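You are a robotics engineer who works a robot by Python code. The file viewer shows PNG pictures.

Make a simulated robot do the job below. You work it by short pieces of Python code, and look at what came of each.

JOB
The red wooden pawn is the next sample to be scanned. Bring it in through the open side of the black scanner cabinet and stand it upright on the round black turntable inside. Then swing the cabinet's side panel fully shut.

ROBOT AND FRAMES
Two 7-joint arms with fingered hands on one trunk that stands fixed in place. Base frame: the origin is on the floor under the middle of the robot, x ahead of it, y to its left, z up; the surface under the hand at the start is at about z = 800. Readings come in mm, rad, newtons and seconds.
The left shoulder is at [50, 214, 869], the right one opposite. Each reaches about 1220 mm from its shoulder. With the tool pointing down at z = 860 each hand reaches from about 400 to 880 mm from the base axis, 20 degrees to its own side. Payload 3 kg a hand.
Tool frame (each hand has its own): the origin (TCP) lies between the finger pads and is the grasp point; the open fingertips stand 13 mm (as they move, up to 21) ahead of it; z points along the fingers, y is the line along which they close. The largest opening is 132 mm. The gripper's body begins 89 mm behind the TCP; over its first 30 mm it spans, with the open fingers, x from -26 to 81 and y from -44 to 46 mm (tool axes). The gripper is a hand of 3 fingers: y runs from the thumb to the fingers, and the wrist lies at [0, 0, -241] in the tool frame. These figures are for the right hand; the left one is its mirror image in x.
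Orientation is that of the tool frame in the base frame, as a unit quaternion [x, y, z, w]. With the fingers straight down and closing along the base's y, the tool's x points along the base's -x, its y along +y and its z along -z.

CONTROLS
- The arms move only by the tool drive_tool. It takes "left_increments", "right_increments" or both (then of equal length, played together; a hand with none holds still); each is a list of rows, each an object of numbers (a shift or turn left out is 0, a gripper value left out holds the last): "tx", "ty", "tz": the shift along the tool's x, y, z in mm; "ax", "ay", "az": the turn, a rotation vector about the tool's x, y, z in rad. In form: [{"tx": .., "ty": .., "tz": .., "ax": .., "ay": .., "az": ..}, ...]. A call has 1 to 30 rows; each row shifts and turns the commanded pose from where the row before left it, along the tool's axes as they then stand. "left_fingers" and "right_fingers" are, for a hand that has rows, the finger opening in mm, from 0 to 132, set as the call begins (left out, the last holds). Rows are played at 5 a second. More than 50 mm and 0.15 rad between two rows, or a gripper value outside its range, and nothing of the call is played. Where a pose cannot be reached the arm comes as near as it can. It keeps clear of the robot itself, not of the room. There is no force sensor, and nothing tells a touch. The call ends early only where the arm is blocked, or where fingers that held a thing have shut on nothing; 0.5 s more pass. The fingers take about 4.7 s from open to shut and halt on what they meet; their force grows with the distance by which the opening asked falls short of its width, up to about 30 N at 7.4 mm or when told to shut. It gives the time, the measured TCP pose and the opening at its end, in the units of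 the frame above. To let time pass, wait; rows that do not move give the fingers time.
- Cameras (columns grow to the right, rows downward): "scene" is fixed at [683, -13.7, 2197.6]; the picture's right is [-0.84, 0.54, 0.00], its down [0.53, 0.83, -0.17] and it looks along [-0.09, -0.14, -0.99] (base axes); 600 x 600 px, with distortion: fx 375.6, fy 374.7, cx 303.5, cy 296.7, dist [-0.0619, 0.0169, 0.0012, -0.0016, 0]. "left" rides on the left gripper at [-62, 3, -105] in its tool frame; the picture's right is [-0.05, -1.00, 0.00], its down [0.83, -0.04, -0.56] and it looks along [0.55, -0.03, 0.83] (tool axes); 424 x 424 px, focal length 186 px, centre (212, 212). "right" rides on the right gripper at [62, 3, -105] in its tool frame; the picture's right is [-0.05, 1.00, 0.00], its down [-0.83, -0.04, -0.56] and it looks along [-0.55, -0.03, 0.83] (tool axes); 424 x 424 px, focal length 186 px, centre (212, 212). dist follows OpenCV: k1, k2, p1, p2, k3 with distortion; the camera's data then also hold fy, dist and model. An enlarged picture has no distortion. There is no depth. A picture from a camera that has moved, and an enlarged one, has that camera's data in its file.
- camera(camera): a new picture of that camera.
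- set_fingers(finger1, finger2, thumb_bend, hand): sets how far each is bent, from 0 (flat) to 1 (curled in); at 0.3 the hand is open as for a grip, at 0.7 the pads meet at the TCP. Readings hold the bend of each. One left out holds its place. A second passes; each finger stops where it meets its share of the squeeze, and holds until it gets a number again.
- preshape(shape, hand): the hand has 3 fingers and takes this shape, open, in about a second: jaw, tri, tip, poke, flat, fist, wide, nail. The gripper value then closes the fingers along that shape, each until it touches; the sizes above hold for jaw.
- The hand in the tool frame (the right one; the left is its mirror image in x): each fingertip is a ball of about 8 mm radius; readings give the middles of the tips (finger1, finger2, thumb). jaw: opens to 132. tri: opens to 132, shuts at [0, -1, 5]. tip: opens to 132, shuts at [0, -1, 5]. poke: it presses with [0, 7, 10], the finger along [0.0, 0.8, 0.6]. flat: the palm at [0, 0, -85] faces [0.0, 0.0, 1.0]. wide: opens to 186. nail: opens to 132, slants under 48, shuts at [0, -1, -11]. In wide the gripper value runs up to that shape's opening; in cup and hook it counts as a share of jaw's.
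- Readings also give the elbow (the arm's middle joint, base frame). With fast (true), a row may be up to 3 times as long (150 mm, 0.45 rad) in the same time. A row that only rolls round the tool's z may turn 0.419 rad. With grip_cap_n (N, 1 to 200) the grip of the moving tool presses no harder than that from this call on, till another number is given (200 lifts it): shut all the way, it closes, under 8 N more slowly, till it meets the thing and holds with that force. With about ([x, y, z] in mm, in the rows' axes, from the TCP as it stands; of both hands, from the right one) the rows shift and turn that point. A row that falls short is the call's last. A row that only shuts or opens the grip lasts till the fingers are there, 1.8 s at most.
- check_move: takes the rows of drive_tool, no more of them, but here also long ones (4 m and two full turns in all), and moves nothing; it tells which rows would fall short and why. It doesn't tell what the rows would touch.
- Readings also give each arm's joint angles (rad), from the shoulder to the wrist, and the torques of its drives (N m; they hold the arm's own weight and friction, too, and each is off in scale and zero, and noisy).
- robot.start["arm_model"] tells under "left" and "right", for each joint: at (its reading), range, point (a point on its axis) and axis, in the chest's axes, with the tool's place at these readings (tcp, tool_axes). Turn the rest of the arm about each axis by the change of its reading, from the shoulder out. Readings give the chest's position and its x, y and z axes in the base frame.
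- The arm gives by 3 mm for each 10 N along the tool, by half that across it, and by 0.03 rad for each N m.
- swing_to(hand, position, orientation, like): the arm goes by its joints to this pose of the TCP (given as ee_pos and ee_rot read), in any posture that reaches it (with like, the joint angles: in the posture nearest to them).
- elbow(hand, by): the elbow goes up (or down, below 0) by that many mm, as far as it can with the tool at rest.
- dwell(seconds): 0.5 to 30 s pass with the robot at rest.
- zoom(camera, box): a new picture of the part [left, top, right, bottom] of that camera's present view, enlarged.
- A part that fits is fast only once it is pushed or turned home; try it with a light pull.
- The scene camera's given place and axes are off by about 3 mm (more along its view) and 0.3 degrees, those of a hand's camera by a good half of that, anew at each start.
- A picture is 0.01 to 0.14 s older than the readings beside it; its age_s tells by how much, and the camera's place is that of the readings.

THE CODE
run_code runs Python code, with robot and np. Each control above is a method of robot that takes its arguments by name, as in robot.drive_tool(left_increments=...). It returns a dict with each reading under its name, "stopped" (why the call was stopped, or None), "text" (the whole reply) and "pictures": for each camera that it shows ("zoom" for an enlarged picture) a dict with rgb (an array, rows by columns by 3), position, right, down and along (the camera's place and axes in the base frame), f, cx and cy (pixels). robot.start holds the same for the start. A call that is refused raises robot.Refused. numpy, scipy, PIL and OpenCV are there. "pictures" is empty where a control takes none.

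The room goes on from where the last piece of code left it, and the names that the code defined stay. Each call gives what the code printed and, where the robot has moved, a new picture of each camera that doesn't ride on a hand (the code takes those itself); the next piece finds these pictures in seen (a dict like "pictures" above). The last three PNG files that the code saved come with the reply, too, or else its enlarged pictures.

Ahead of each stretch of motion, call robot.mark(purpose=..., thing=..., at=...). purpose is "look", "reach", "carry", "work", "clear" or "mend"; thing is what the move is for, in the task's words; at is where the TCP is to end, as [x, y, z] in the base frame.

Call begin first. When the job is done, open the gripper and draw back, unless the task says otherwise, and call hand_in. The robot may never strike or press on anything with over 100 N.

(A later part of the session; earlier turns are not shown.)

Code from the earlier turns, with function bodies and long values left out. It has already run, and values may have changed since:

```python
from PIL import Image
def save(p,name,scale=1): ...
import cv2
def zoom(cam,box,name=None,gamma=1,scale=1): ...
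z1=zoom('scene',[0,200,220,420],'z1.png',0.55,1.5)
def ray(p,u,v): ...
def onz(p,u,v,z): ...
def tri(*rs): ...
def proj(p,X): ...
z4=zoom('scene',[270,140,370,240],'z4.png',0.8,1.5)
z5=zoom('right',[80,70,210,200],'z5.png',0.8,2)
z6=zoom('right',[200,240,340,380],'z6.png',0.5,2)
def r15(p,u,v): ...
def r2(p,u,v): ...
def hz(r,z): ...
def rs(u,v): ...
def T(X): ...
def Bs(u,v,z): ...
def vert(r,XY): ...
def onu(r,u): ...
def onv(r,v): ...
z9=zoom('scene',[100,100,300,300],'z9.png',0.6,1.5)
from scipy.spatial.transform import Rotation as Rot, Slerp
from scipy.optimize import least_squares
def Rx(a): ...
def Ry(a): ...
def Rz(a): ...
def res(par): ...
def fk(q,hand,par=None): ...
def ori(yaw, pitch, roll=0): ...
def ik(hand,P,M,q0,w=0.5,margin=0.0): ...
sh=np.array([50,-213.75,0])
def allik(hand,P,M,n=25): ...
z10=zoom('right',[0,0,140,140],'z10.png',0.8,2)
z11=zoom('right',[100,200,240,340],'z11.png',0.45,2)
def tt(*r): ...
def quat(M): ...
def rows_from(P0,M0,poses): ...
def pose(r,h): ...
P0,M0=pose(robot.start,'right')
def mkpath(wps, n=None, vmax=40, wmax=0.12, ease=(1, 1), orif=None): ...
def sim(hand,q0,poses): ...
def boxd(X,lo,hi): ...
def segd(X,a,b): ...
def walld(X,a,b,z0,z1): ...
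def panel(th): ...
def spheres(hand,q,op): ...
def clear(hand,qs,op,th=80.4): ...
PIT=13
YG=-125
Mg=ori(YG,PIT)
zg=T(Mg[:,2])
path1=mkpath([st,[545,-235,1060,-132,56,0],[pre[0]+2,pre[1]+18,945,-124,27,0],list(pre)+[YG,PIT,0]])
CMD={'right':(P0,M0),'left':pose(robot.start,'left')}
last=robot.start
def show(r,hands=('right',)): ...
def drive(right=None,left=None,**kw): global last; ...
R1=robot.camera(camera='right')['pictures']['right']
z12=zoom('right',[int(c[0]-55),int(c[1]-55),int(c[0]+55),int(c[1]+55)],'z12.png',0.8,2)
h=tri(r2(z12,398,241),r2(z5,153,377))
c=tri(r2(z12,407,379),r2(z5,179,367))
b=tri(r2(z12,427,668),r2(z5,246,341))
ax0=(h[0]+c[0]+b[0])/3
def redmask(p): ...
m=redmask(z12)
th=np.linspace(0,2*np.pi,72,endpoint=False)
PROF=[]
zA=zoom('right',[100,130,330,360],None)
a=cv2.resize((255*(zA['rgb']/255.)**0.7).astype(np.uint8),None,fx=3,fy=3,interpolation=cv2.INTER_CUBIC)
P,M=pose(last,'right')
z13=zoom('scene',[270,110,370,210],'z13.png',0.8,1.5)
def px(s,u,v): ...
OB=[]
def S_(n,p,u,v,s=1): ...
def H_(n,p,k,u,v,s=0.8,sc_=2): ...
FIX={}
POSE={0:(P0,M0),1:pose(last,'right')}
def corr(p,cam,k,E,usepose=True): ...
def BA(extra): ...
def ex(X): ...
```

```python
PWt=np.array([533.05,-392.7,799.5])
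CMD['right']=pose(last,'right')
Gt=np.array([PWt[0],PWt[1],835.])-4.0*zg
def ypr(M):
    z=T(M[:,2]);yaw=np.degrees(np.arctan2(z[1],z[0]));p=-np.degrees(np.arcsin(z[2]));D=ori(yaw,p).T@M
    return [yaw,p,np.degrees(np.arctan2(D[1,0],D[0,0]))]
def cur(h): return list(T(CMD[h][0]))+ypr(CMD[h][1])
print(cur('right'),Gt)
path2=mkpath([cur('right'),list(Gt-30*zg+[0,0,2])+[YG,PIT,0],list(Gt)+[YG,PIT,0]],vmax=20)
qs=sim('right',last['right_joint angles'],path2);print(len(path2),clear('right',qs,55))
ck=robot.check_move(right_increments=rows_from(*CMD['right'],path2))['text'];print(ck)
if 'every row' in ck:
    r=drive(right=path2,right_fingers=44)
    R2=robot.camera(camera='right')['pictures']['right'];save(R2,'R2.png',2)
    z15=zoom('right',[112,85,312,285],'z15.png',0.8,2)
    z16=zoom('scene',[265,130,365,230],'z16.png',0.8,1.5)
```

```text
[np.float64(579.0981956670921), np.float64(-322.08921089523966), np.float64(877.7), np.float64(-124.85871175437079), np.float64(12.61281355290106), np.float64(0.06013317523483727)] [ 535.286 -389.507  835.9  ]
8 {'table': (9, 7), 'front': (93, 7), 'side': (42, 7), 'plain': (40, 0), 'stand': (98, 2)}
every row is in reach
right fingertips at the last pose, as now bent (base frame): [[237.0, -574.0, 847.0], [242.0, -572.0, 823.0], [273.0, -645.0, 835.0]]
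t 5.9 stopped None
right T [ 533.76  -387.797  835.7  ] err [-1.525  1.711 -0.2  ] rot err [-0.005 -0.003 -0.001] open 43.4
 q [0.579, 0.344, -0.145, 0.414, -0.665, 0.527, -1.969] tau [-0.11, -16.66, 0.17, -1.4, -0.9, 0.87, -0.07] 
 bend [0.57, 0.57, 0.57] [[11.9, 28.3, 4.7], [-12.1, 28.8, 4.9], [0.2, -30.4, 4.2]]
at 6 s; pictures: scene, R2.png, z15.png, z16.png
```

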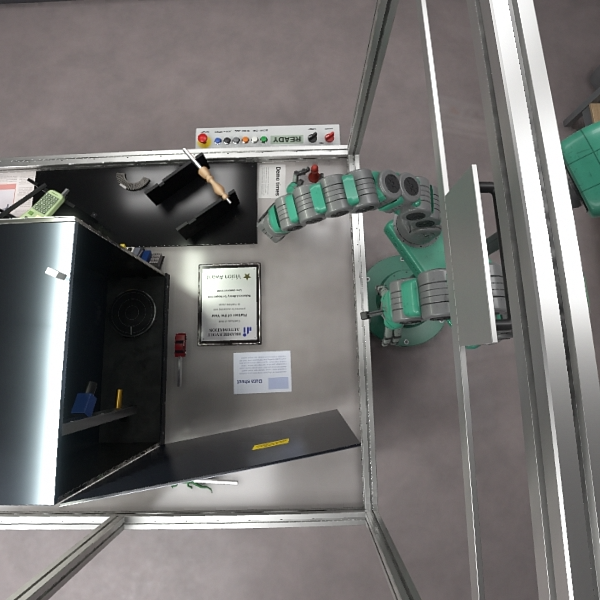

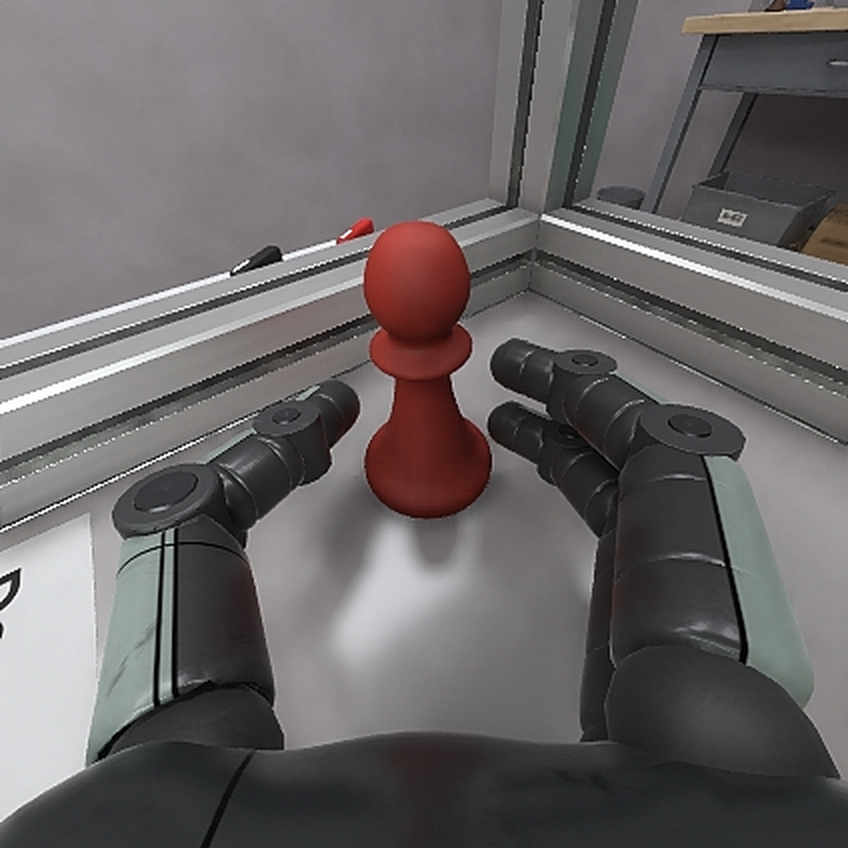

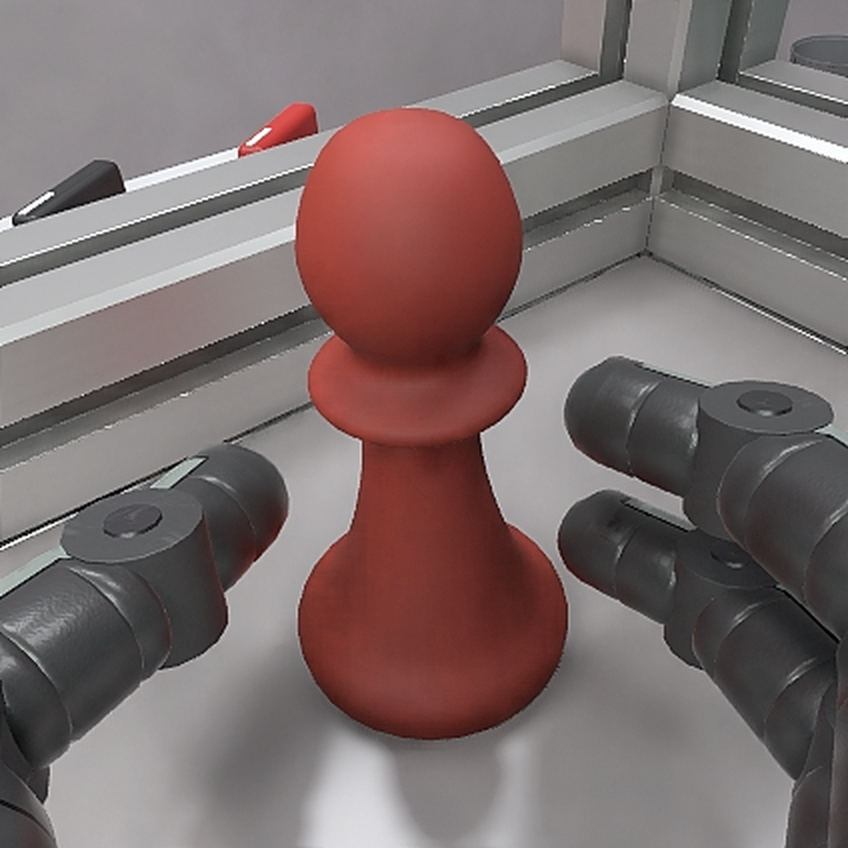

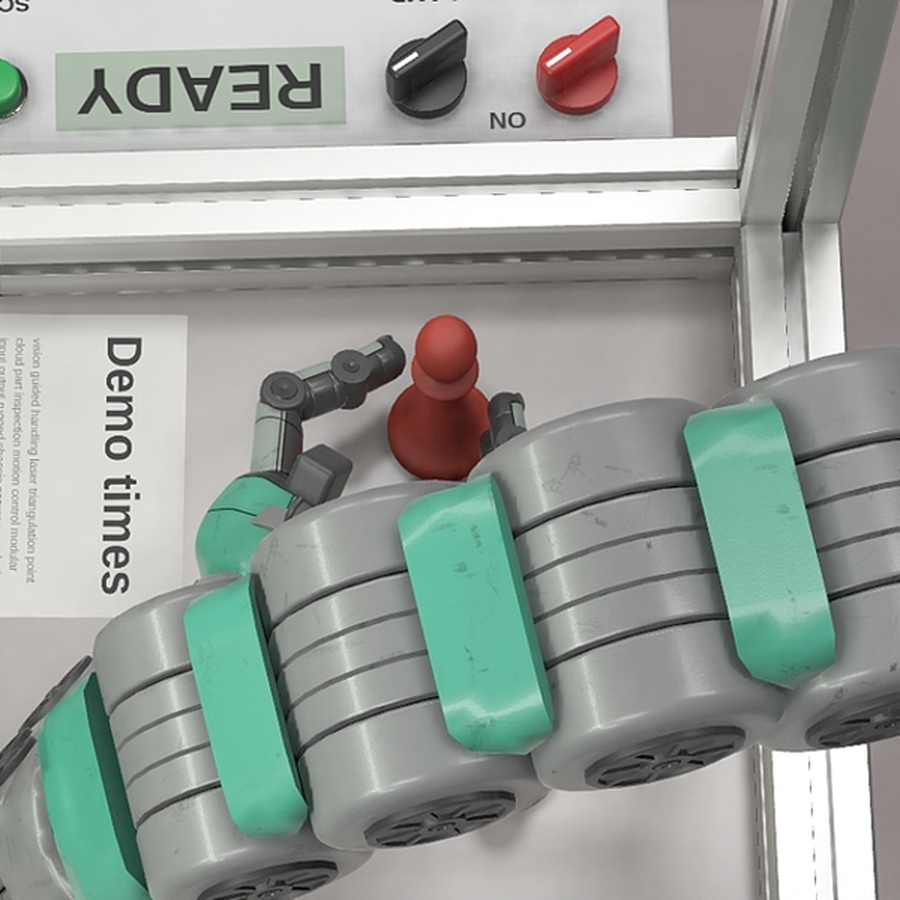

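```python
Pa,Ma=POSE[1];Pb_,Mb_=path2[-1];Pc,Mc=path1[-1]
CMD['right']=(Pc+Mc@Ma.T@(Pb_-Pa),Mc@Ma.T@Mb_);show(last)
POSE[2]=pose(last,'right')
H_('head',z15,2,409,243,2);H_('collar',z15,2,417,375,1.5);H_('base',z15,2,433,612,2.5);H_('corner',z15,2,646,253,1.2);H_('mains',z15,2,257,138,1.2);H_('pa1',R2,2,89,513,0.8)
for n,t,(u,v) in zip(('f1b','f2b','thb'),last['right_fingertips'],((617,409),(606,538),(236,496))):
    FIX[n]=np.array(t);H_(n,z15,2,u,v,3,2)
E,X=BA(ex)
P,M=POSE[2]
for z in (823,835,847): print(z,M.T@(np.r_[X['collar'][:2],z]-P))
for t in last['right_fingertips']: print(T(P+M@t))
```

```text
t 5.9 stopped None
right T [ 533.76  -387.797  835.7  ] err [-0.582 -0.686 -0.076] rot err [-0.002  0.004 -0.001] open 43.4
 q [0.579, 0.344, -0.145, 0.414, -0.665, 0.527, -1.969] tau [-0.11, -16.66, 0.17, -1.4, -0.9, 0.87, -0.07] 
 bend [0.57, 0.57, 0.57] [[11.9, 28.3, 4.7], [-12.1, 28.8, 4.9], [0.2, -30.4, 4.2]]
rms 0.4144614574141644 1.3672591395588445
scene [-0.117  0.13  -1.913] [ 0.006 -0.096  0.022]
right [-2.043 -1.795  2.161] [-0.008  0.145  0.06 ]
0 [ 0.118  0.099 -0.106] [ 0.054 -0.036  0.049]
1 [-0.23   0.136 -0.121] [-0.012  0.016 -0.077]
2 [ 0.097 -0.247  0.202] [ 0.007 -0.031  0.027]
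base [ 532.255 -392.2    802.811] [0.7 0.7 1. ]
collar [ 532.377 -392.268  855.587] [0.7 0.7 0.8]
corner [ 397.541 -464.802  799.619] [1.2 0.9 1.1]
head [ 532.36  -392.204  874.565] [0.7 0.7 0.8]
m1 [1217.814  196.427  852.681] [2.8 2.1 2.7]
m2 [1217.962  226.42   852.714] [2.8 2.2 2.7]
mains [ 474.514 -561.19   826.418] [1.1 1.1 1.1]
pa1 [ 647.246 -452.814  799.504] [0.8 1.2 1.3]
pa2 [ 652.551 -305.253  799.51 ] [0.7 0.9 1.3]
pb [ 509.708 -233.084  802.658] [0.7 0.8 1.3]
ph [ 509.734 -233.138  874.497] [0.7 0.8 2.1]
rod [ 845.249 -239.824  915.993] [1.4 1.7 2.2]
screw [1101.568   46.048  817.206] [2.5 2.  2.9]
sillb [1101.802   -5.364  799.51 ] [2.4 2.  1.6]
tt [1218.3    145.846  852.68 ] [2.7 2.2 2.7]
823 [-11.352  -1.477   7.221]
835 [ 0.333 -1.452  4.492]
847 [12.019 -1.427  1.763]
[ 506.464 -377.424  846.279]
[ 509.053 -372.809  822.864]
[ 556.198 -408.718  834.875]
at 6 s; pictures: none, as the robot has not moved
```

```python
last=robot.set_fingers(finger1=0.645,finger2=0.623,thumb_bend=0.637,hand='right');show(last)
z17=zoom('right',[112,85,312,285],'z17.png',0.8,2)
```

```text
t 6.8 stopped None
right T [ 533.658 -387.625  835.9  ] err [-0.684 -0.514  0.124] rot err [-0.001  0.004 -0.002] open 25.3
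 q [0.579, 0.344, -0.145, 0.414, -0.665, 0.527, -1.969] tau [0.15, -15.91, 0.1, -0.56, -0.9, 0.74, -0.06] 
 bend [0.64, 0.62, 0.62] [[11.8, 18.1, 4.6], [-12.0, 21.4, 5.0], [0.0, -21.1, 3.6]]
at 7 s; pictures: scene, z17.png
```

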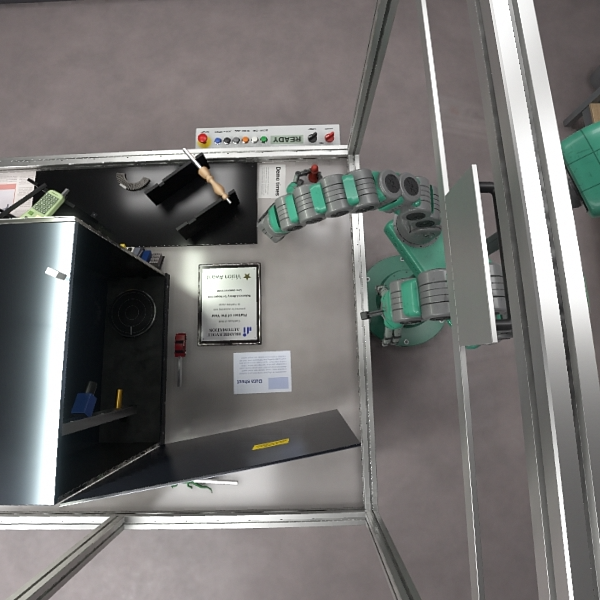

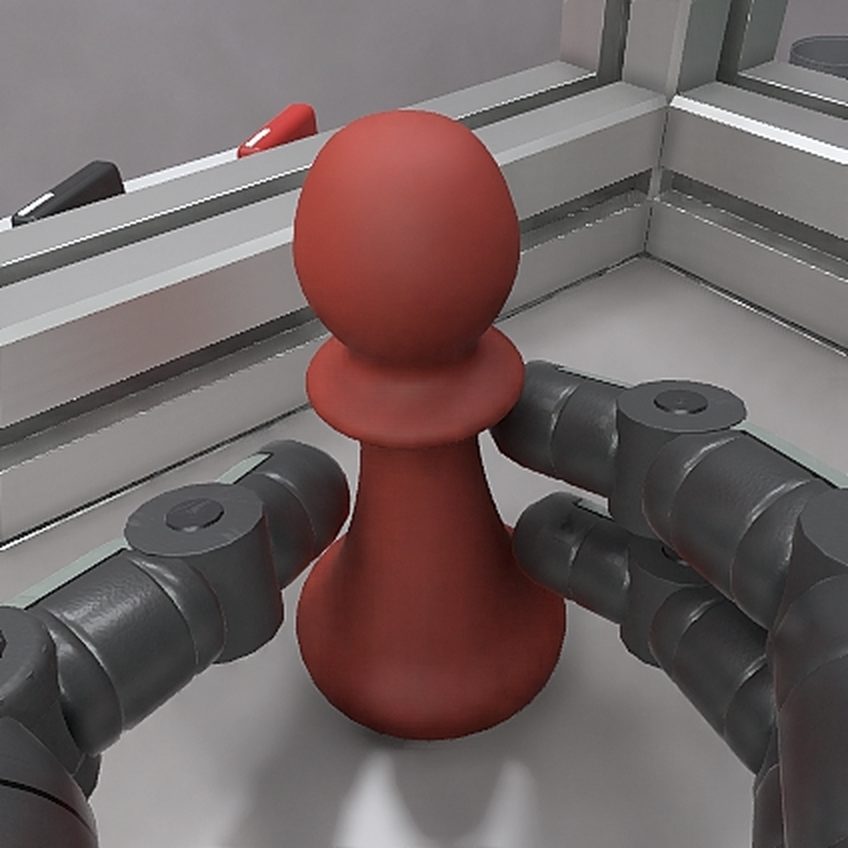

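```python
last=robot.set_fingers(finger1=0.673,finger2=0.651,thumb_bend=0.665,hand='right');show(last)
z18=zoom('right',[112,85,312,285],'z18.png',0.8,2)
z19=zoom('scene',[265,130,365,230],'z19.png',0.8,1.5)
```

```text
t 8.1 stopped None
right T [ 534.278 -386.323  835.7  ] err [-0.064  0.788 -0.076] rot err [-0.006  0.002 -0.003] open 18.7
 q [0.578, 0.344, -0.145, 0.414, -0.665, 0.527, -1.97] tau [0.17, -14.24, 0.56, -1.17, -0.64, -0.79, -0.03] 
 bend [0.67, 0.64, 0.65] [[11.9, 13.5, 6.0], [-11.8, 18.3, 5.3], [-0.1, -17.6, 4.0]]
at 8 s; pictures: scene, z18.png, z19.png
```

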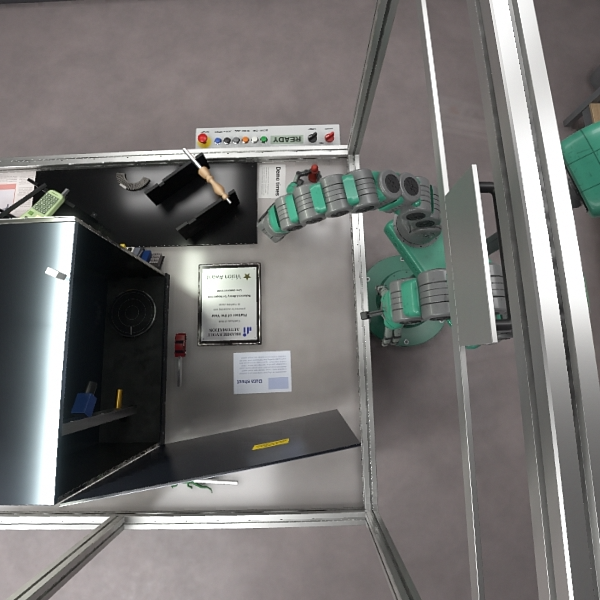

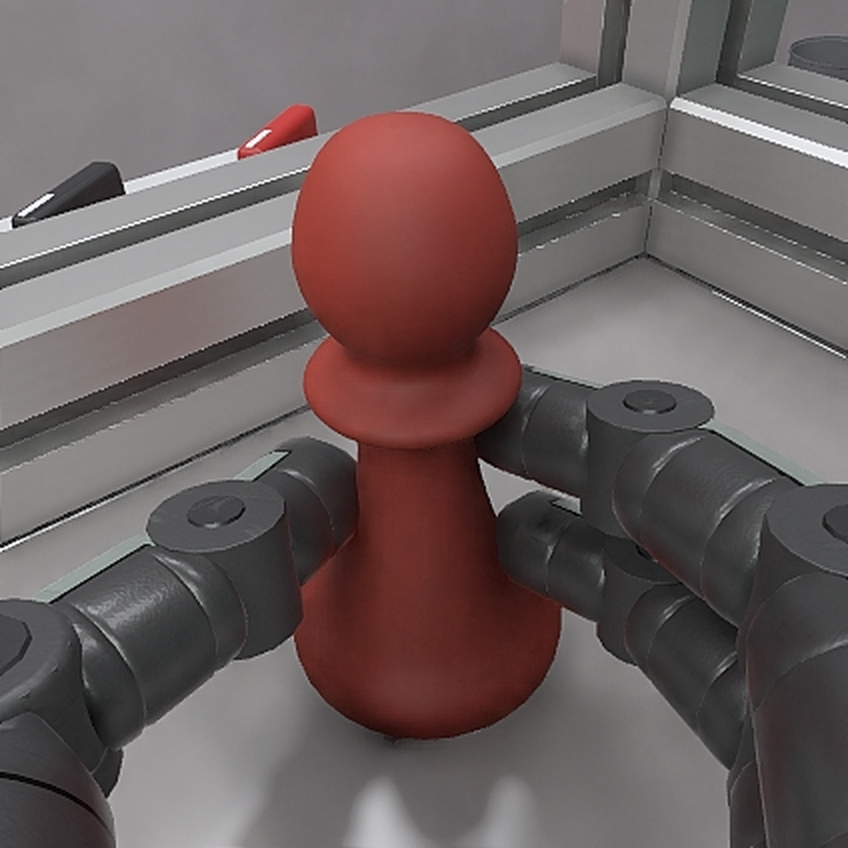

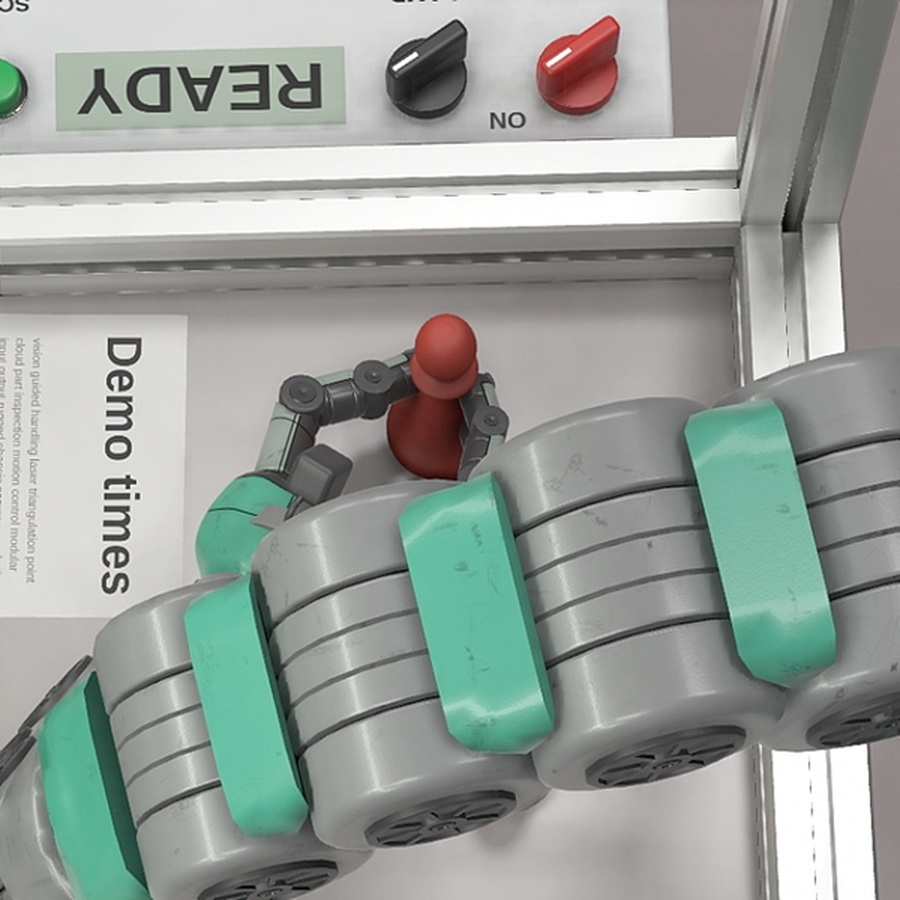

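```python
PG,MG=pose(last,'right');pawn_in_tool=MG.T@(np.r_[X['collar'][:2],799.5]-PG);axis_in_tool=MG.T@[0,0,1.];print(pawn_in_tool,axis_in_tool,ypr(MG))
TTt=T(X['tt']);sht=T(sh);dT=TTt-sht;dT[2]=0;RT=np.linalg.norm(dT);dT/=RT;yawT=np.degrees(np.arctan2(dT[1],dT[0]));print(RT,yawT)
def place_pose(off,yaw,dz=0):
    M=ori(yaw,PIT);base=Bs(*(TTt-dT*off));return list(T(base-M@pawn_in_tool)+[0,0,dz])+[yaw,PIT,0]
c0=cur('right')
wp=[c0,[c0[0]+6,c0[1]+8,900,-124,PIT,0],[630,-325,1010,-102,PIT,0],[850,-170,1040,-55,PIT,0],[1020,15,1010,-15,PIT,0],[1115,110,945,6,PIT,0]]
path3=mkpath(wp,vmax=40,wmax=0.12)
qs=sim('right',last['right_joint angles'],path3)
for q in qs: print(q[0],round(q[1],1))
print(len(path3),clear('right',qs,20))
for yaw in (8,12,16):
  for off in (14,17,20,23,26):
    p4=mkpath([wp[-1],place_pose(off+8,yaw,25),place_pose(off,yaw)],vmax=18)
    q4=sim('right',qs[-1][0],p4)
    print(yaw,off,q4[-1][0],round(q4[-1][1],1),robot.check_move(right_increments=rows_from(*CMD['right'],path3[1::2]+p4))['text'].split('\n')[0])
```

```text
[-33.863  -2.072  14.085] [ 0.973  0.005 -0.229] [np.float64(-125.47428794587944), np.float64(13.251552617340176), np.float64(-0.28972795184306877)]
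1108.296989155421 15.908875153463535
[ 0.575  0.338 -0.146  0.416 -0.666  0.527 -1.975] 0.0
[ 0.567  0.324 -0.145  0.419 -0.665  0.533 -1.999] 0.0
[ 0.551  0.303 -0.146  0.422 -0.666  0.544 -2.044] 0.0
[ 0.52   0.278 -0.15   0.424 -0.678  0.553 -2.104] 0.0
[ 0.478  0.258 -0.158  0.426 -0.707  0.554 -2.168] 0.0
[ 0.434  0.241 -0.168  0.427 -0.745  0.548 -2.23 ] 0.0
[ 0.393  0.229 -0.178  0.428 -0.787  0.536 -2.281] 0.0
[ 0.357  0.225 -0.187  0.428 -0.828  0.52  -2.315] 0.0
[ 0.327  0.222 -0.196  0.426 -0.873  0.502 -2.346] 0.0
[ 0.305  0.221 -0.205  0.423 -0.922  0.482 -2.374] 0.0
[ 0.29   0.221 -0.213  0.42  -0.973  0.46  -2.398] 0.0
[ 0.282  0.222 -0.22   0.417 -1.027  0.436 -2.416] 0.0
[ 0.279  0.223 -0.228  0.413 -1.085  0.41  -2.428] 0.0
[ 0.282  0.226 -0.237  0.409 -1.147  0.382 -2.433] 0.0
[ 0.29   0.229 -0.246  0.405 -1.211  0.354 -2.429] 0.0
[ 0.302  0.234 -0.256  0.399 -1.278  0.327 -2.418] 0.0
[ 0.318  0.241 -0.267  0.391 -1.348  0.301 -2.402] 0.0
[ 0.341  0.249 -0.279  0.38  -1.424  0.277 -2.381] 0.0
[ 0.371  0.261 -0.291  0.366 -1.506  0.253 -2.356] 0.0
[ 0.409  0.275 -0.302  0.348 -1.596  0.229 -2.331] 0.0
[ 0.454  0.292 -0.311  0.325 -1.695  0.206 -2.307] 0.0
[ 0.503  0.316 -0.319  0.297 -1.802  0.186 -2.284] 0.0
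[ 0.547  0.347 -0.322  0.265 -1.91   0.167 -2.274] 0.0
[ 0.574  0.377 -0.315  0.234 -1.999  0.151 -2.283] 0.0
[ 0.583  0.398 -0.305  0.213 -2.051  0.139 -2.297] 0.0
[ 0.584  0.405 -0.301  0.206 -2.068  0.135 -2.303] 0.0
26 {'table': (16, 0), 'front': (106, 0), 'side': (55, 0), 'plain': (46, 0), 'stand': (88, 12), 'wallR': (32, 21), 'sill': (86, 25), 'tt': (73, 25)}
8 14 [ 0.208  0.547  0.002  0.039 -1.668  0.059 -3.002] 11.6 right hand would fall short: row 20, 21, 22, 23 (row 20: joint 7 at its end (1 is at the shoulder); short by 16.0 mm and 0.0 rad; no clear posture reaches the last pose from here; it does with the tool turned by [-0.035, -0.192, 0.175] rad about the base axes)
8 17 [ 0.207  0.545  0.002  0.042 -1.667  0.059 -3.002] 9.2 right hand would fall short: row 20, 21, 22, 23 (row 20: joint 7 at its end (1 is at the shoulder); short by 12.0 mm and 0.0 rad; no clear posture reaches the last pose from here; it does with the tool turned by [-0.035, -0.192, 0.175] rad about the base axes)
8 20 [ 0.206  0.543  0.002  0.044 -1.667  0.06  -3.002] 6.9 right hand would fall short: row 20, 21, 22, 23 (row 20: joint 7 at its end (1 is at the shoulder); short by 8.0 mm and 0.0 rad; another posture of the arm reaches the last pose)
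8 23 [ 0.205  0.541  0.002  0.047 -1.666  0.061 -3.002] 4.6 right hand would fall short: row 20, 21, 22 (row 20: joint 7 at its end (1 is at the shoulder); short by 9.0 mm and 0.0 rad; another posture of the arm reaches the last pose)
8 26 [ 0.204  0.539  0.002  0.049 -1.666  0.061 -3.002] 2.4 right hand would fall short: row 21, 22 (row 21: joint 7 at its end (1 is at the shoulder); short by 9.0 mm and 0.0 rad; another posture of the arm reaches the last pose)
12 14 [ 0.227  0.548  0.007  0.037 -1.69   0.027 -3.002] 9.2 right hand would fall short: row 20, 21, 22, 23 (row 20: joint 7 at its end (1 is at the shoulder); short by 9.0 mm and 0.0 rad; no clear posture reaches the last pose from here)
12 17 [ 0.227  0.546  0.007  0.04  -1.69   0.028 -3.002] 6.8 right hand would fall short: row 20, 21, 22, 23 (row 20: joint 7 at its end (1 is at the shoulder); short by 6.0 mm and 0.0 rad; another posture of the arm reaches the last pose)
12 20 [ 0.226  0.544  0.007  0.042 -1.69   0.028 -3.002] 4.5 right hand would fall short: row 21, 22, 23 (row 21: joint 7 at its end (1 is at the shoulder); short by 12.0 mm and 0.0 rad; another posture of the arm reaches the last pose)
12 23 [ 0.225  0.542  0.007  0.045 -1.689  0.029 -3.002] 2.2 right hand would fall short: row 22 (row 22: joint 7 at its end (1 is at the shoulder); short by 5.0 mm and 0.0 rad; another posture of the arm reaches the last pose)
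12 26 [ 0.219  0.539  0.011  0.048 -1.706  0.029 -2.985] 0.0 every row is in reach
16 14 [ 0.173  0.59   0.064 -0.035 -2.862 -0.058 -1.831] 3.1 right hand would fall short: row 22, 23 (row 22: joint 5 at its end (1 is at the shoulder); short by 9.0 mm and 0.0 rad; no clear posture reaches the last pose from here)
16 17 [ 0.165  0.589  0.069 -0.033 -2.862 -0.057 -1.829] 0.4 every row is in reach
16 20 [ 0.151  0.568  0.078  0.    -2.639 -0.035 -2.061] 0.0 every row is in reach
16 23 [ 0.212  0.548  0.036  0.033 -2.245 -0.011 -2.467] 0.0 every row is in reach
16 26 [ 0.326  0.538 -0.043  0.049 -2.228  0.008 -2.484] 0.0 every row is in reach
at 8 s; pictures: scene
```

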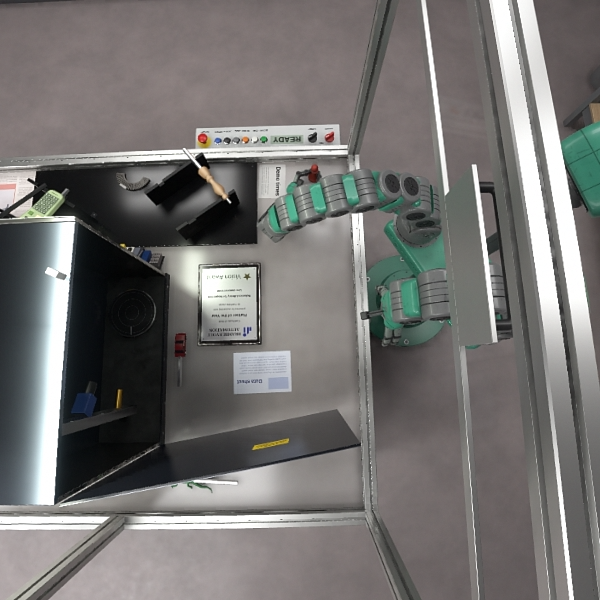

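```python
wp=[c0,[c0[0]+5,c0[1]+7,895,-124,PIT,0],[630,-320,1005,-102,PIT,0],[830,-140,1030,-50,PIT,0],[990,50,990,-8,PIT,0],place_pose(90,13,45)]
path3=mkpath(wp,vmax=40,wmax=0.12)
qs=sim('right',last['right_joint angles'],path3)
p4=mkpath([wp[-1],place_pose(30,16,20),place_pose(22,16)],vmax=18);q4=sim('right',qs[-1][0],p4)
for q in qs[-8:]+q4: print(q[0],round(q[1],1))
cl=clear('right',qs,20);print(len(path3),cl,clear('right',q4,20))
ck=robot.check_move(right_increments=rows_from(*CMD['right'],path3))['text'];print(ck)
ck2=robot.check_move(right_increments=rows_from(*CMD['right'],path3[::-2][::-1]+p4))['text'];print(ck2)
if 'every row' in ck and 'every row' in ck2 and cl['wallR'][0]>40:
    robot.mark(purpose='carry',thing='red wooden pawn',at=[float(x) for x in Bs(*place_pose(22,16)[:3])])
    r=drive(right=path3)
    R3=robot.camera(camera='right')['pictures']['right'];save(R3,'R3.png',2)
    z20=zoom('right',[112,85,312,285],'z20.png',0.7,2)
    z21=zoom('scene',[80,250,200,370],'z21.png',0.6,1.5)
```

```text
[ 0.353  0.242 -0.356  0.405 -1.671  0.217 -2.087] 0.0
[ 0.419  0.258 -0.374  0.383 -1.81   0.197 -2.018] 0.0
[ 0.497  0.28  -0.386  0.352 -1.959  0.18  -1.965] 0.0
[ 0.569  0.31  -0.383  0.314 -2.098  0.165 -1.95 ] 0.0
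[ 0.62   0.349 -0.364  0.269 -2.227  0.147 -1.975] 0.0
[ 0.64   0.388 -0.333  0.227 -2.331  0.125 -2.016] 0.0
[ 0.639  0.414 -0.308  0.198 -2.391  0.108 -2.045] 0.0
[ 0.637  0.423 -0.298  0.188 -2.41   0.101 -2.055] 0.0
[ 0.629  0.427 -0.29   0.184 -2.414  0.098 -2.065] 0.0
[ 0.604  0.437 -0.265  0.171 -2.426  0.088 -2.093] 0.0
[ 0.556  0.456 -0.22   0.147 -2.443  0.071 -2.138] 0.0
[ 0.484  0.481 -0.16   0.116 -2.459  0.047 -2.186] 0.0
[ 0.386  0.508 -0.086  0.082 -2.467  0.022 -2.226] 0.0
[ 0.285  0.532 -0.015  0.052 -2.474  0.002 -2.238] 0.0
[ 0.231  0.546  0.023  0.034 -2.486 -0.01  -2.227] 0.0
[ 0.209  0.552  0.038  0.027 -2.495 -0.015 -2.217] 0.0
27 {'table': (16, 0), 'front': (106, 0), 'side': (55, 0), 'plain': (46, 0), 'stand': (96, 13), 'wallR': (50, 26), 'sill': (75, 26), 'tt': (58, 26)} {'table': (62, 7), 'wallR': (44, 3), 'sill': (30, 7), 'tt': (13, 7)}
every row is in reach
right fingertips at the last pose, as now bent (base frame): [[1031.0, -493.0, 943.0], [1025.0, -495.0, 919.0], [1036.0, -461.0, 931.0]]
every row is in reach
right fingertips at the last pose, as now bent (base frame): [[1097.0, -511.0, 897.0], [1091.0, -513.0, 874.0], [1101.0, -479.0, 886.0]]
t 14.4 stopped None
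right T [1127.316  116.292  933.1  ] err [ 1.052 -1.491 -0.743] rot err [-0.001 -0.002 -0.004] open 19.0
 q [0.77, 0.44, -0.382, 0.15, -2.082, 0.091, -2.377] tau [0.07, -19.61, 2.69, -6.51, -0.4, 0.91, -0.08] 
 bend [0.67, 0.64, 0.63] [[12.2, 12.8, 6.4], [-12.0, 16.8, 6.2], [0.4, -19.1, 3.9]]
at 14 s; pictures: scene, R3.png, z20.png, z21.png
```

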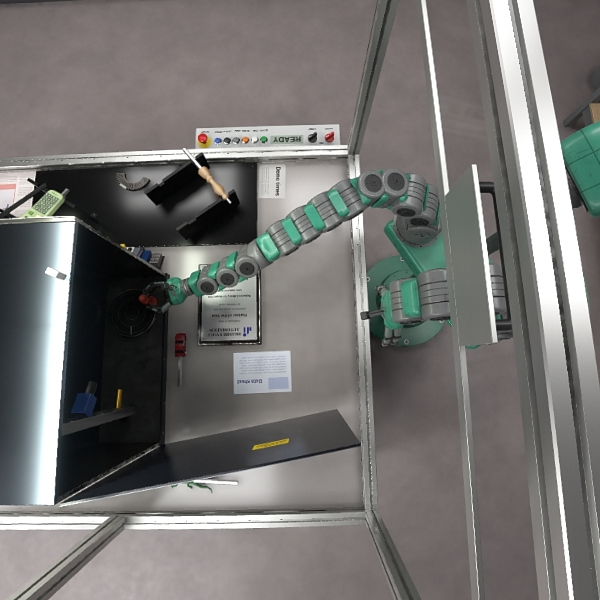

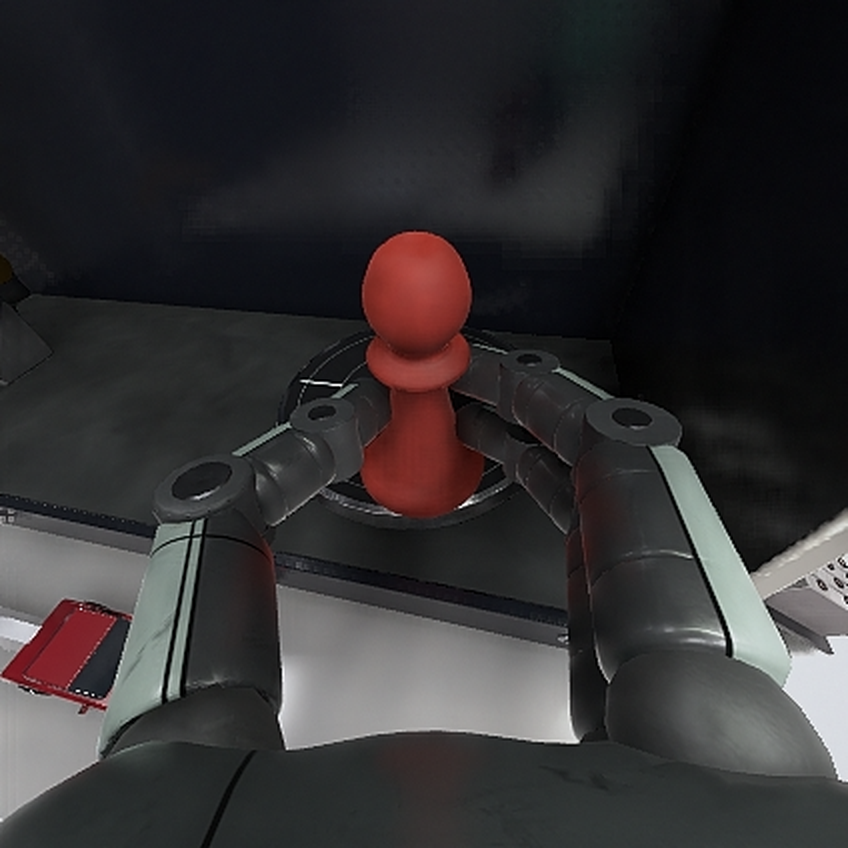

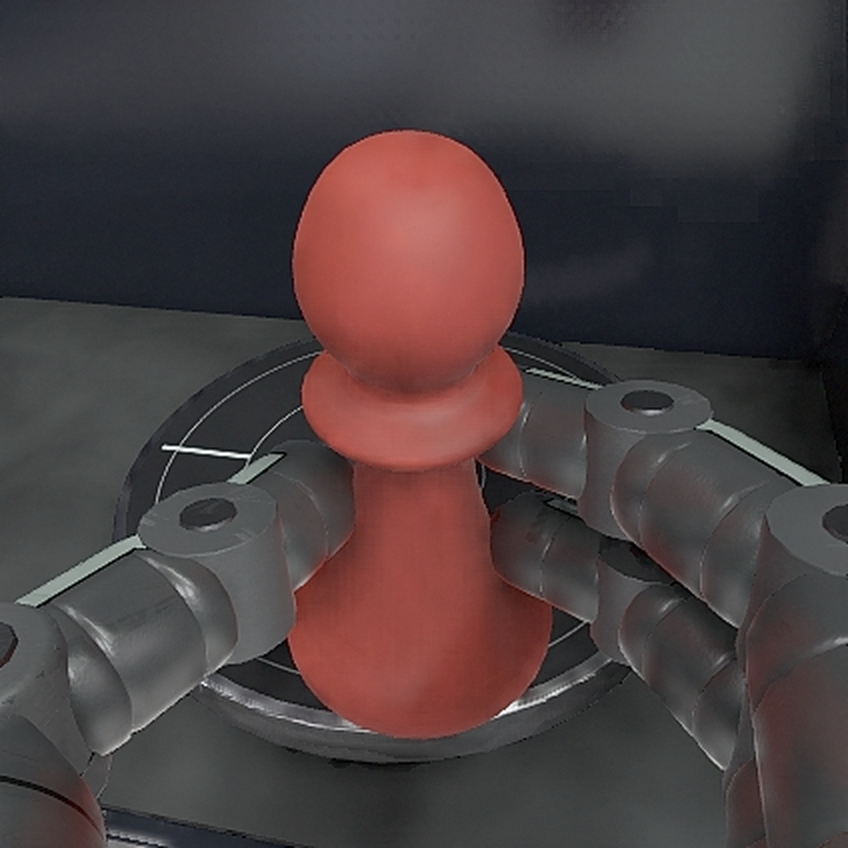

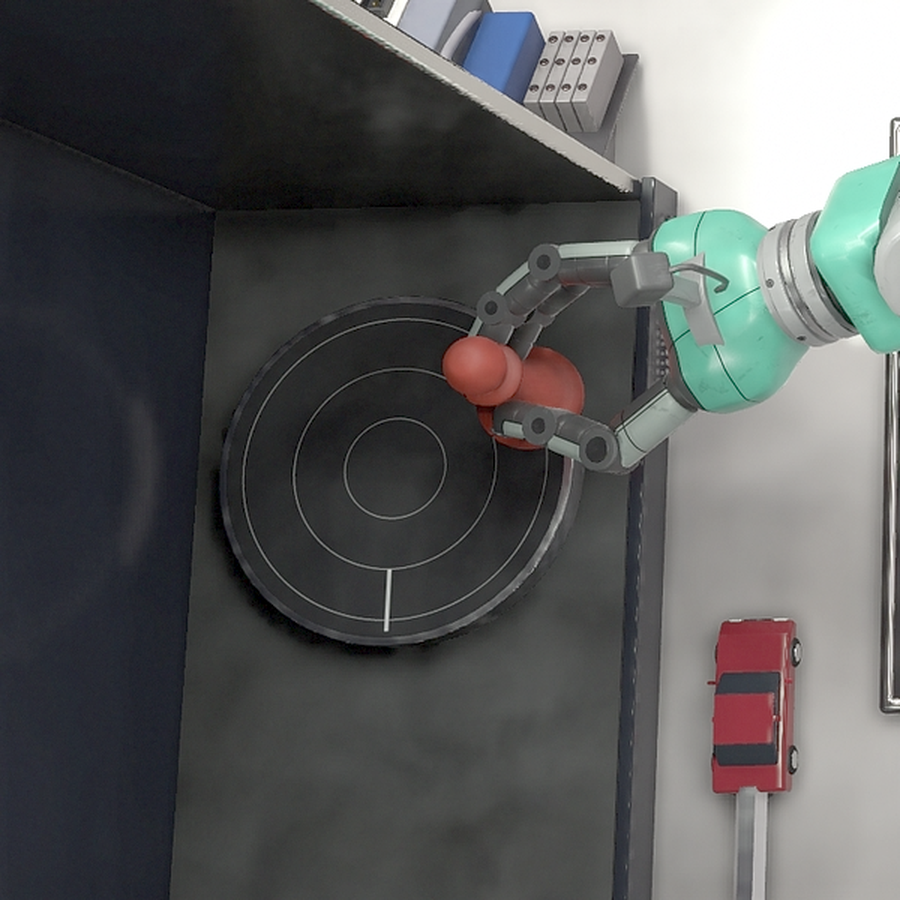

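```python
POSE[3]=pose(last,'right')
H_('m1',z20,3,251,457,1);H_('m2',z20,3,162,447,1);S_('m1',z21,389.5,569);S_('m2',z21,386.5,631);S_('tt',z21,395,468.5)
H_('head3',z20,3,408,266,2);S_('head3',z21,475,365,1)
E,X=BA(ex)
# profile (visual hull) from the standing pawn in z15
c15=corr(z15,'right',2,E);m15=redmask(z15)
from scipy import ndimage as ndi
def bigmask(p,seed):
    m=redmask(p);lab,_=ndi.label(ndi.binary_opening(m,iterations=2));return ndi.binary_fill_holes(lab==lab[seed[1],seed[0]])
def sdf(m): return ndi.gaussian_filter(np.where(m,-ndi.distance_transform_edt(m)+.5,ndi.distance_transform_edt(~m)-.5),0.8)
m15=bigmask(z15,(205,120));s15=sdf(m15)
circ=np.stack([np.cos(th),np.sin(th),0*th],1)
hs=np.r_[0.5,1.5,np.arange(3,89,1.)];prof=[]
for h in hs:
    rr=np.arange(0,28,0.05);pts=np.r_[X['collar'][:2],799.5+h]+rr[:,None,None]*circ[None]
    uv=proj(c15,pts.reshape(-1,3));v=ndi.map_coordinates(s15,[uv[:,1],uv[:,0]],order=1).reshape(len(rr),-1).max(1)
    prof.append(rr[np.argmax(v>0.3)])
prof=np.array(prof)
def pawnpts(b,a):
    a=a/np.linalg.norm(a);e1=np.cross(a,[0.3,1,0]);e1/=np.linalg.norm(e1);e2=np.cross(a,e1)
    return b+hs[:,None,None]*a+prof[:,None,None]*(np.cos(th)[None,:,None]*e1+np.sin(th)[None,:,None]*e2)
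def edge(m,keep):
    c=max(cv2.findContours(m.astype(np.uint8),cv2.RETR_EXTERNAL,cv2.CHAIN_APPROX_NONE)[0],key=len)[:,0].astype(float)
    s=sdf(m);gy,gx=np.gradient(s);i=(c[:,1].astype(int),c[:,0].astype(int));n=np.stack([gx[i],gy[i]],1);n/=np.linalg.norm(n,axis=1)[:,None]
    c=c-n*s[i][:,None];return c[[keep(*x) for x in c]][::3]
hf=np.linspace(hs[0],hs[-1],300);pf=np.interp(hf,hs,prof)
from scipy.spatial import cKDTree
_gh,_gr=np.meshgrid(np.arange(-40,130,.25),np.arange(0,70,.25),indexing='ij')
_outline=np.r_[np.stack([hf,pf],1),np.stack([np.full(100,hs[0]),np.linspace(0,prof[0],100)],1),np.stack([np.full(30,hs[-1]),np.linspace(0,prof[-1],30)],1)]
_sd=cKDTree(_outline).query(np.stack([_gh,_gr],-1))[0]*np.where((_gh>hs[0])&(_gh<hs[-1])&(_gr<np.interp(_gh,hs,prof)),-1,1)
def fitpawn(views,b0):
    RS=[]
    for p,e,w in views:
        D=np.array([ray(p,*x)[1] for x in e]);RS.append((np.array(p['position']),D,w))
    def f(x):
        b=b0+x[:3];a=np.array([x[3]/50,x[4]/50,1]);a/=np.linalg.norm(a);out=[]
        for o,D,w in RS:
            t=(D@(b+45*a-o))[:,None]+np.arange(-60,60,0.75)[None]
            Q=o+D[:,None]*t[...,None]-b;h=Q@a;r=np.sqrt(np.maximum((Q**2).sum(-1)-h**2,0))
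            out.append(w*ndi.map_coordinates(_sd,[(h+40)*4,r*4],order=1,mode='nearest').min(1))
        return np.concatenate(out)
    s=least_squares(f,np.zeros(5)+0.01,loss='soft_l1',f_scale=0.2,diff_step=None)
    a=np.array([s.x[3]/50,s.x[4]/50,1]);return b0+s.x[:3],a/np.linalg.norm(a),np.median(np.abs(s.fun))
keepH=lambda u,v:(v<175) or (v<215 and u<200) or v>322
for nm,z,k,(Pp,Mp) in (('z15',z15,2,POSE[2]),('z18',z18,None,(PG,MG)),('z20',z20,3,POSE[3])):
    b,a,e=fitpawn([(corr(z,'right',k,E),edge(bigmask(z,(205,120)),keepH),1)],Pp+Mp@pawn_in_tool)
    print(nm,T(b),np.degrees(T(a)[:2]),e,'in tool',Mp.T@(b-Pp),Mp.T@a)
b,a,e=fitpawn([(corr(z20,'right',3,E),edge(bigmask(z20,(205,120)),keepH),1),(corr(z21,'scene',None,E),edge(bigmask(z21,(316,243)),lambda u,v:(u<322 and v<265) or (u>362 and v<272)),0.5)],b)
print('both',T(b),np.degrees(T(a)[:2]),e,'in tool',Mp.T@(b-Pp),Mp.T@a)
```

```text
rms 0.41382325514839163 1.4192795702688699
scene [ 0.195  0.743 -2.481] [ 0.008 -0.069 -0.096]
right [-1.903 -1.724  1.699] [ 0.002  0.176 -0.004]
0 [ 0.096  0.209 -0.096] [ 0.091 -0.034  0.099]
1 [-0.209  0.183 -0.162] [-0.011  0.019 -0.053]
2 [ 0.145 -0.23   0.194] [ 0.002 -0.033  0.041]
3 [-0.047 -0.199  0.033] [0.007 0.007 0.003]
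base [ 532.253 -391.807  803.002] [0.6 0.7 1. ]
collar [ 532.402 -391.886  855.814] [0.6 0.6 0.8]
corner [ 397.572 -464.524  799.962] [1.  0.9 1. ]
head [ 532.384 -391.821  874.798] [0.6 0.6 0.7]
head3 [1128.188  118.351  970.003] [1.8 0.9 1.4]
m1 [1216.775  198.168  852.805] [2.1 0.8 1.8]
m2 [1216.64   228.743  852.86 ] [2.1 0.9 1.8]
mains [ 474.762 -560.786  826.708] [0.9 1.1 1.1]
pa1 [ 647.29  -452.103  799.773] [0.6 1.1 1.2]
pa2 [ 652.426 -304.612  799.781] [0.5 0.7 1.2]
pb [ 509.38  -232.701  802.834] [0.6 0.7 1.3]
ph [ 509.416 -232.759  874.69 ] [0.5 0.7 2. ]
rod [ 845.065 -238.749  916.089] [1.3 1.4 2.1]
screw [1100.68    47.738  817.336] [2.2 1.3 2.5]
sillb [1100.887   -3.701  799.759] [1.9 1.3 1.5]
tt [1216.863  147.962  852.814] [2.1 1.  1.8]
z15 [ 532.51  -391.758  799.465] [-0.067 -0.177] 0.06775925502413294 in tool [-34.383  -1.342  12.093] [ 0.975  0.001 -0.224]
z18 [ 532.34  -393.121  799.34 ] [0.142 0.689] 0.1256061833525438 in tool [-33.852  -2.538  14.819] [ 0.971  0.01  -0.24 ]
z20 [1131.502  121.934  895.284] [-3.21  -2.746] 0.08577165649133887 in tool [-35.597  -4.72   13.783] [ 0.956  0.038 -0.29 ]
both [1131.572  121.978  895.15 ] [-2.989 -2.719] 0.10850792887311908 in tool [-35.71   -4.748  13.89 ] [ 0.957  0.039 -0.286]
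at 14 s; pictures: none, as the robot has not moved
```

```python
pawn_in_tool=Mp.T@(b-Pp);axis_in_tool=Mp.T@a
TTt=T(X['tt']);dT=TTt-sht;dT[2]=0;RT=np.linalg.norm(dT);dT/=RT;print(RT)
def upright(yaw):
    M=ori(yaw,PIT);aa=M@axis_in_tool;v=np.cross(aa,[0,0,1.]);return Rot.from_rotvec(v/np.linalg.norm(v)*np.arcsin(np.linalg.norm(v))).as_matrix()@M
def place_pose(off,yaw,dz=0):
    M=upright(yaw);base=Bs(*(TTt-dT*off));return list(T(base-M@pawn_in_tool)+[0,0,dz])+ypr(M)
for yaw in (14,16,18):
  for off in (18,21,24,27):
    p4=mkpath([cur('right'),place_pose(off+12,yaw,24),place_pose(off,yaw,8),place_pose(off,yaw)],vmax=14)
    q4=sim('right',last['right_joint angles'],p4)
    print(yaw,off,len(p4),q4[-1][0],round(q4[-1][1],1),robot.check_move(right_increments=rows_from(*CMD['right'],p4))['text'].split('\n')[0])
print(np.array(place_pose(24,16)))
```

```text
1107.4982516246064
14 18 10 [ 0.224  0.524  0.016  0.065 -1.738  0.013 -3.002] 14.9 right hand would fall short: row 7, 8 (row 7: joint 5 at its end (1 is at the shoulder); short by 15.0 mm and 0.0 rad; no clear posture reaches the last pose from here; it does with the tool turned by [-0.07, -0.244, 0.017] rad about the base axes)
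14 21 10 [ 0.224  0.522  0.016  0.068 -1.738  0.014 -3.002] 12.8 right hand would fall short: row 7, 8 (row 7: joint 5 at its end (1 is at the shoulder); short by 8.0 mm and 0.0 rad; another posture of the arm reaches the last pose)
14 24 10 [ 0.223  0.52   0.016  0.071 -1.738  0.014 -3.002] 10.7 right hand would fall short: row 6, 7, 8 (row 6: joint 7 at its end (1 is at the shoulder); short by 6.0 mm and 0.0 rad; another posture of the arm reaches the last pose)
14 27 10 [ 0.222  0.517  0.017  0.074 -1.738  0.014 -3.002] 8.7 right hand would fall short: row 6, 7, 8 (row 6: the arm can't take that pose from this posture; short by 6.0 mm and 0.0 rad; another posture of the arm reaches the last pose)
16 18 10 [ 0.11   0.578  0.107 -0.03  -2.862 -0.084 -1.864] 6.5 right hand would fall short: row 7, 8 (row 7: joint 5 at its end (1 is at the shoulder); short by 5.0 mm and 0.0 rad; no clear posture reaches the last pose from here; it does with the tool turned by [-0.07, -0.244, 0.017] rad about the base axes)
16 21 10 [ 0.098  0.577  0.114 -0.029 -2.862 -0.084 -1.863] 4.2 right hand would fall short: row 8 (row 8: joint 5 at its end (1 is at the shoulder); short by 12.0 mm and 0.0 rad; another posture of the arm reaches the last pose)
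16 24 10 [ 0.084  0.576  0.122 -0.027 -2.862 -0.084 -1.862] 1.9 right hand would fall short: row 8 (row 8: joint 5 at its end (1 is at the shoulder); short by 5.0 mm and 0.0 rad; another posture of the arm reaches the last pose)
16 27 10 [ 0.086  0.566  0.119 -0.011 -2.86  -0.073 -1.874] 0.0 every row is in reach
18 18 10 [ 0.19   0.583  0.058 -0.041 -2.862 -0.093 -1.88 ] 4.4 right hand would fall short: row 8 (row 8: joint 5 at its end (1 is at the shoulder); short by 10.0 mm and 0.0 rad; no clear posture reaches the last pose from here; it does with the tool turned by [-0.052, -0.262, 0.017] rad about the base axes)
18 21 10 [ 0.183  0.583  0.063 -0.04  -2.862 -0.094 -1.88 ] 1.7 every row is in reach
18 24 10 [ 0.179  0.569  0.065 -0.017 -2.816 -0.079 -1.932] 0.0 every row is in reach
18 27 10 [ 0.158  0.553  0.079  0.009 -2.686 -0.062 -2.07 ] 0.0 every row is in reach
[1191.739  137.347  891.162   15.406   16.628   -2.324]
at 14 s; pictures: scene
```

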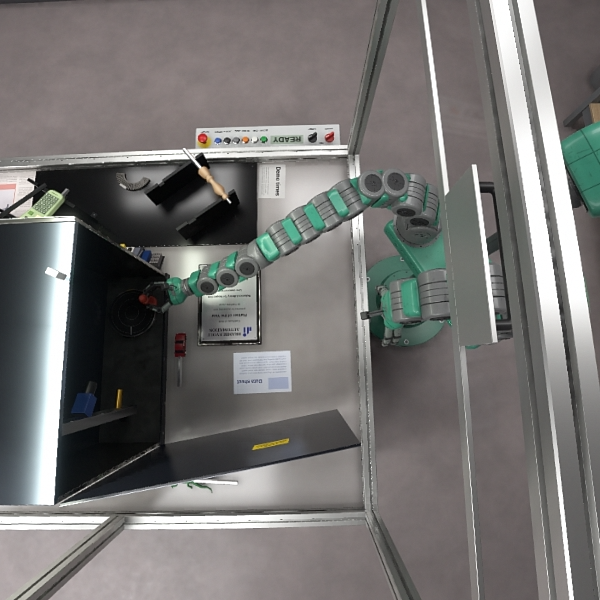

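```python
def place_pose(off,yaw,dz=0,less=1.0):
    y=ypr(upright(yaw));y[1]-=less;M=ori(*y);base=Bs(*(TTt-dT*off));return list(T(base-M@pawn_in_tool)+[0,0,dz])+y
p4=mkpath([cur('right'),place_pose(40,18,28),place_pose(26,19,15),place_pose(24,19,7)],vmax=9)
q4=sim('right',last['right_joint angles'],p4)
for q in q4: print(q[0],round(q[1],1))
print(clear('right',q4,20))
ck=robot.check_move(right_increments=rows_from(*CMD['right'],p4+[(p4[-1][0]-[0,0,9],p4[-1][1])]))['text'];print(ck)
if 'every row' in ck:
    r=drive(right=p4)
    R4=robot.camera(camera='right')['pictures']['right'];save(R4,'R4.png',2)
    z22=zoom('right',[112,85,312,285],'z22.png',0.7,2)
    z23=zoom('scene',[80,250,200,370],'z23.png',0.6,1.5)
```

```text
[ 0.765  0.442 -0.379  0.149 -2.083  0.091 -2.38 ] 0.0
[ 0.743  0.445 -0.361  0.146 -2.088  0.084 -2.399] 0.0
[ 0.704  0.45  -0.328  0.141 -2.096  0.073 -2.431] 0.0
[ 0.653  0.457 -0.287  0.134 -2.105  0.06  -2.469] 0.0
[ 0.598  0.464 -0.242  0.126 -2.113  0.047 -2.506] 0.0
[ 0.536  0.472 -0.194  0.117 -2.121  0.033 -2.54 ] 0.0
[ 0.467  0.481 -0.141  0.106 -2.131  0.018 -2.57 ] 0.0
[ 0.381  0.491 -0.077  0.093 -2.148  0.001 -2.589] 0.0
[ 0.265  0.507  0.007  0.071 -2.224 -0.022 -2.544] 0.0
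[ 0.191  0.53   0.061  0.037 -2.436 -0.047 -2.335] 0.0
[ 0.181  0.547  0.068  0.014 -2.555 -0.06  -2.208] 0.0
[ 0.182  0.554  0.067  0.005 -2.592 -0.064 -2.168] 0.0
[ 0.183  0.556  0.067  0.003 -2.599 -0.064 -2.16 ] 0.0
{'table': (72, 12), 'wallR': (42, 7), 'sill': (40, 12), 'tt': (23, 12)}
every row is in reach
right fingertips at the last pose, as now bent (base frame): [[1098.0, -508.0, 898.0], [1092.0, -512.0, 875.0], [1100.0, -476.0, 885.0]]
t 17.9 stopped None
right T [1190.991  135.649  895.6  ] err [-0.325 -1.385 -2.503] rot err [-0.001 -0.003 -0.001] open 19.0
 q [0.161, 0.56, 0.084, -0.005, -2.608, -0.072, -2.149] tau [0.34, -26.02, 0.57, -7.33, 0.18, 1.0, -0.02] 
 bend [0.67, 0.64, 0.63] [[12.2, 12.8, 6.4], [-12.0, 16.8, 6.2], [0.4, -19.1, 3.9]]
at 18 s; pictures: scene, R4.png, z22.png, z23.png
```

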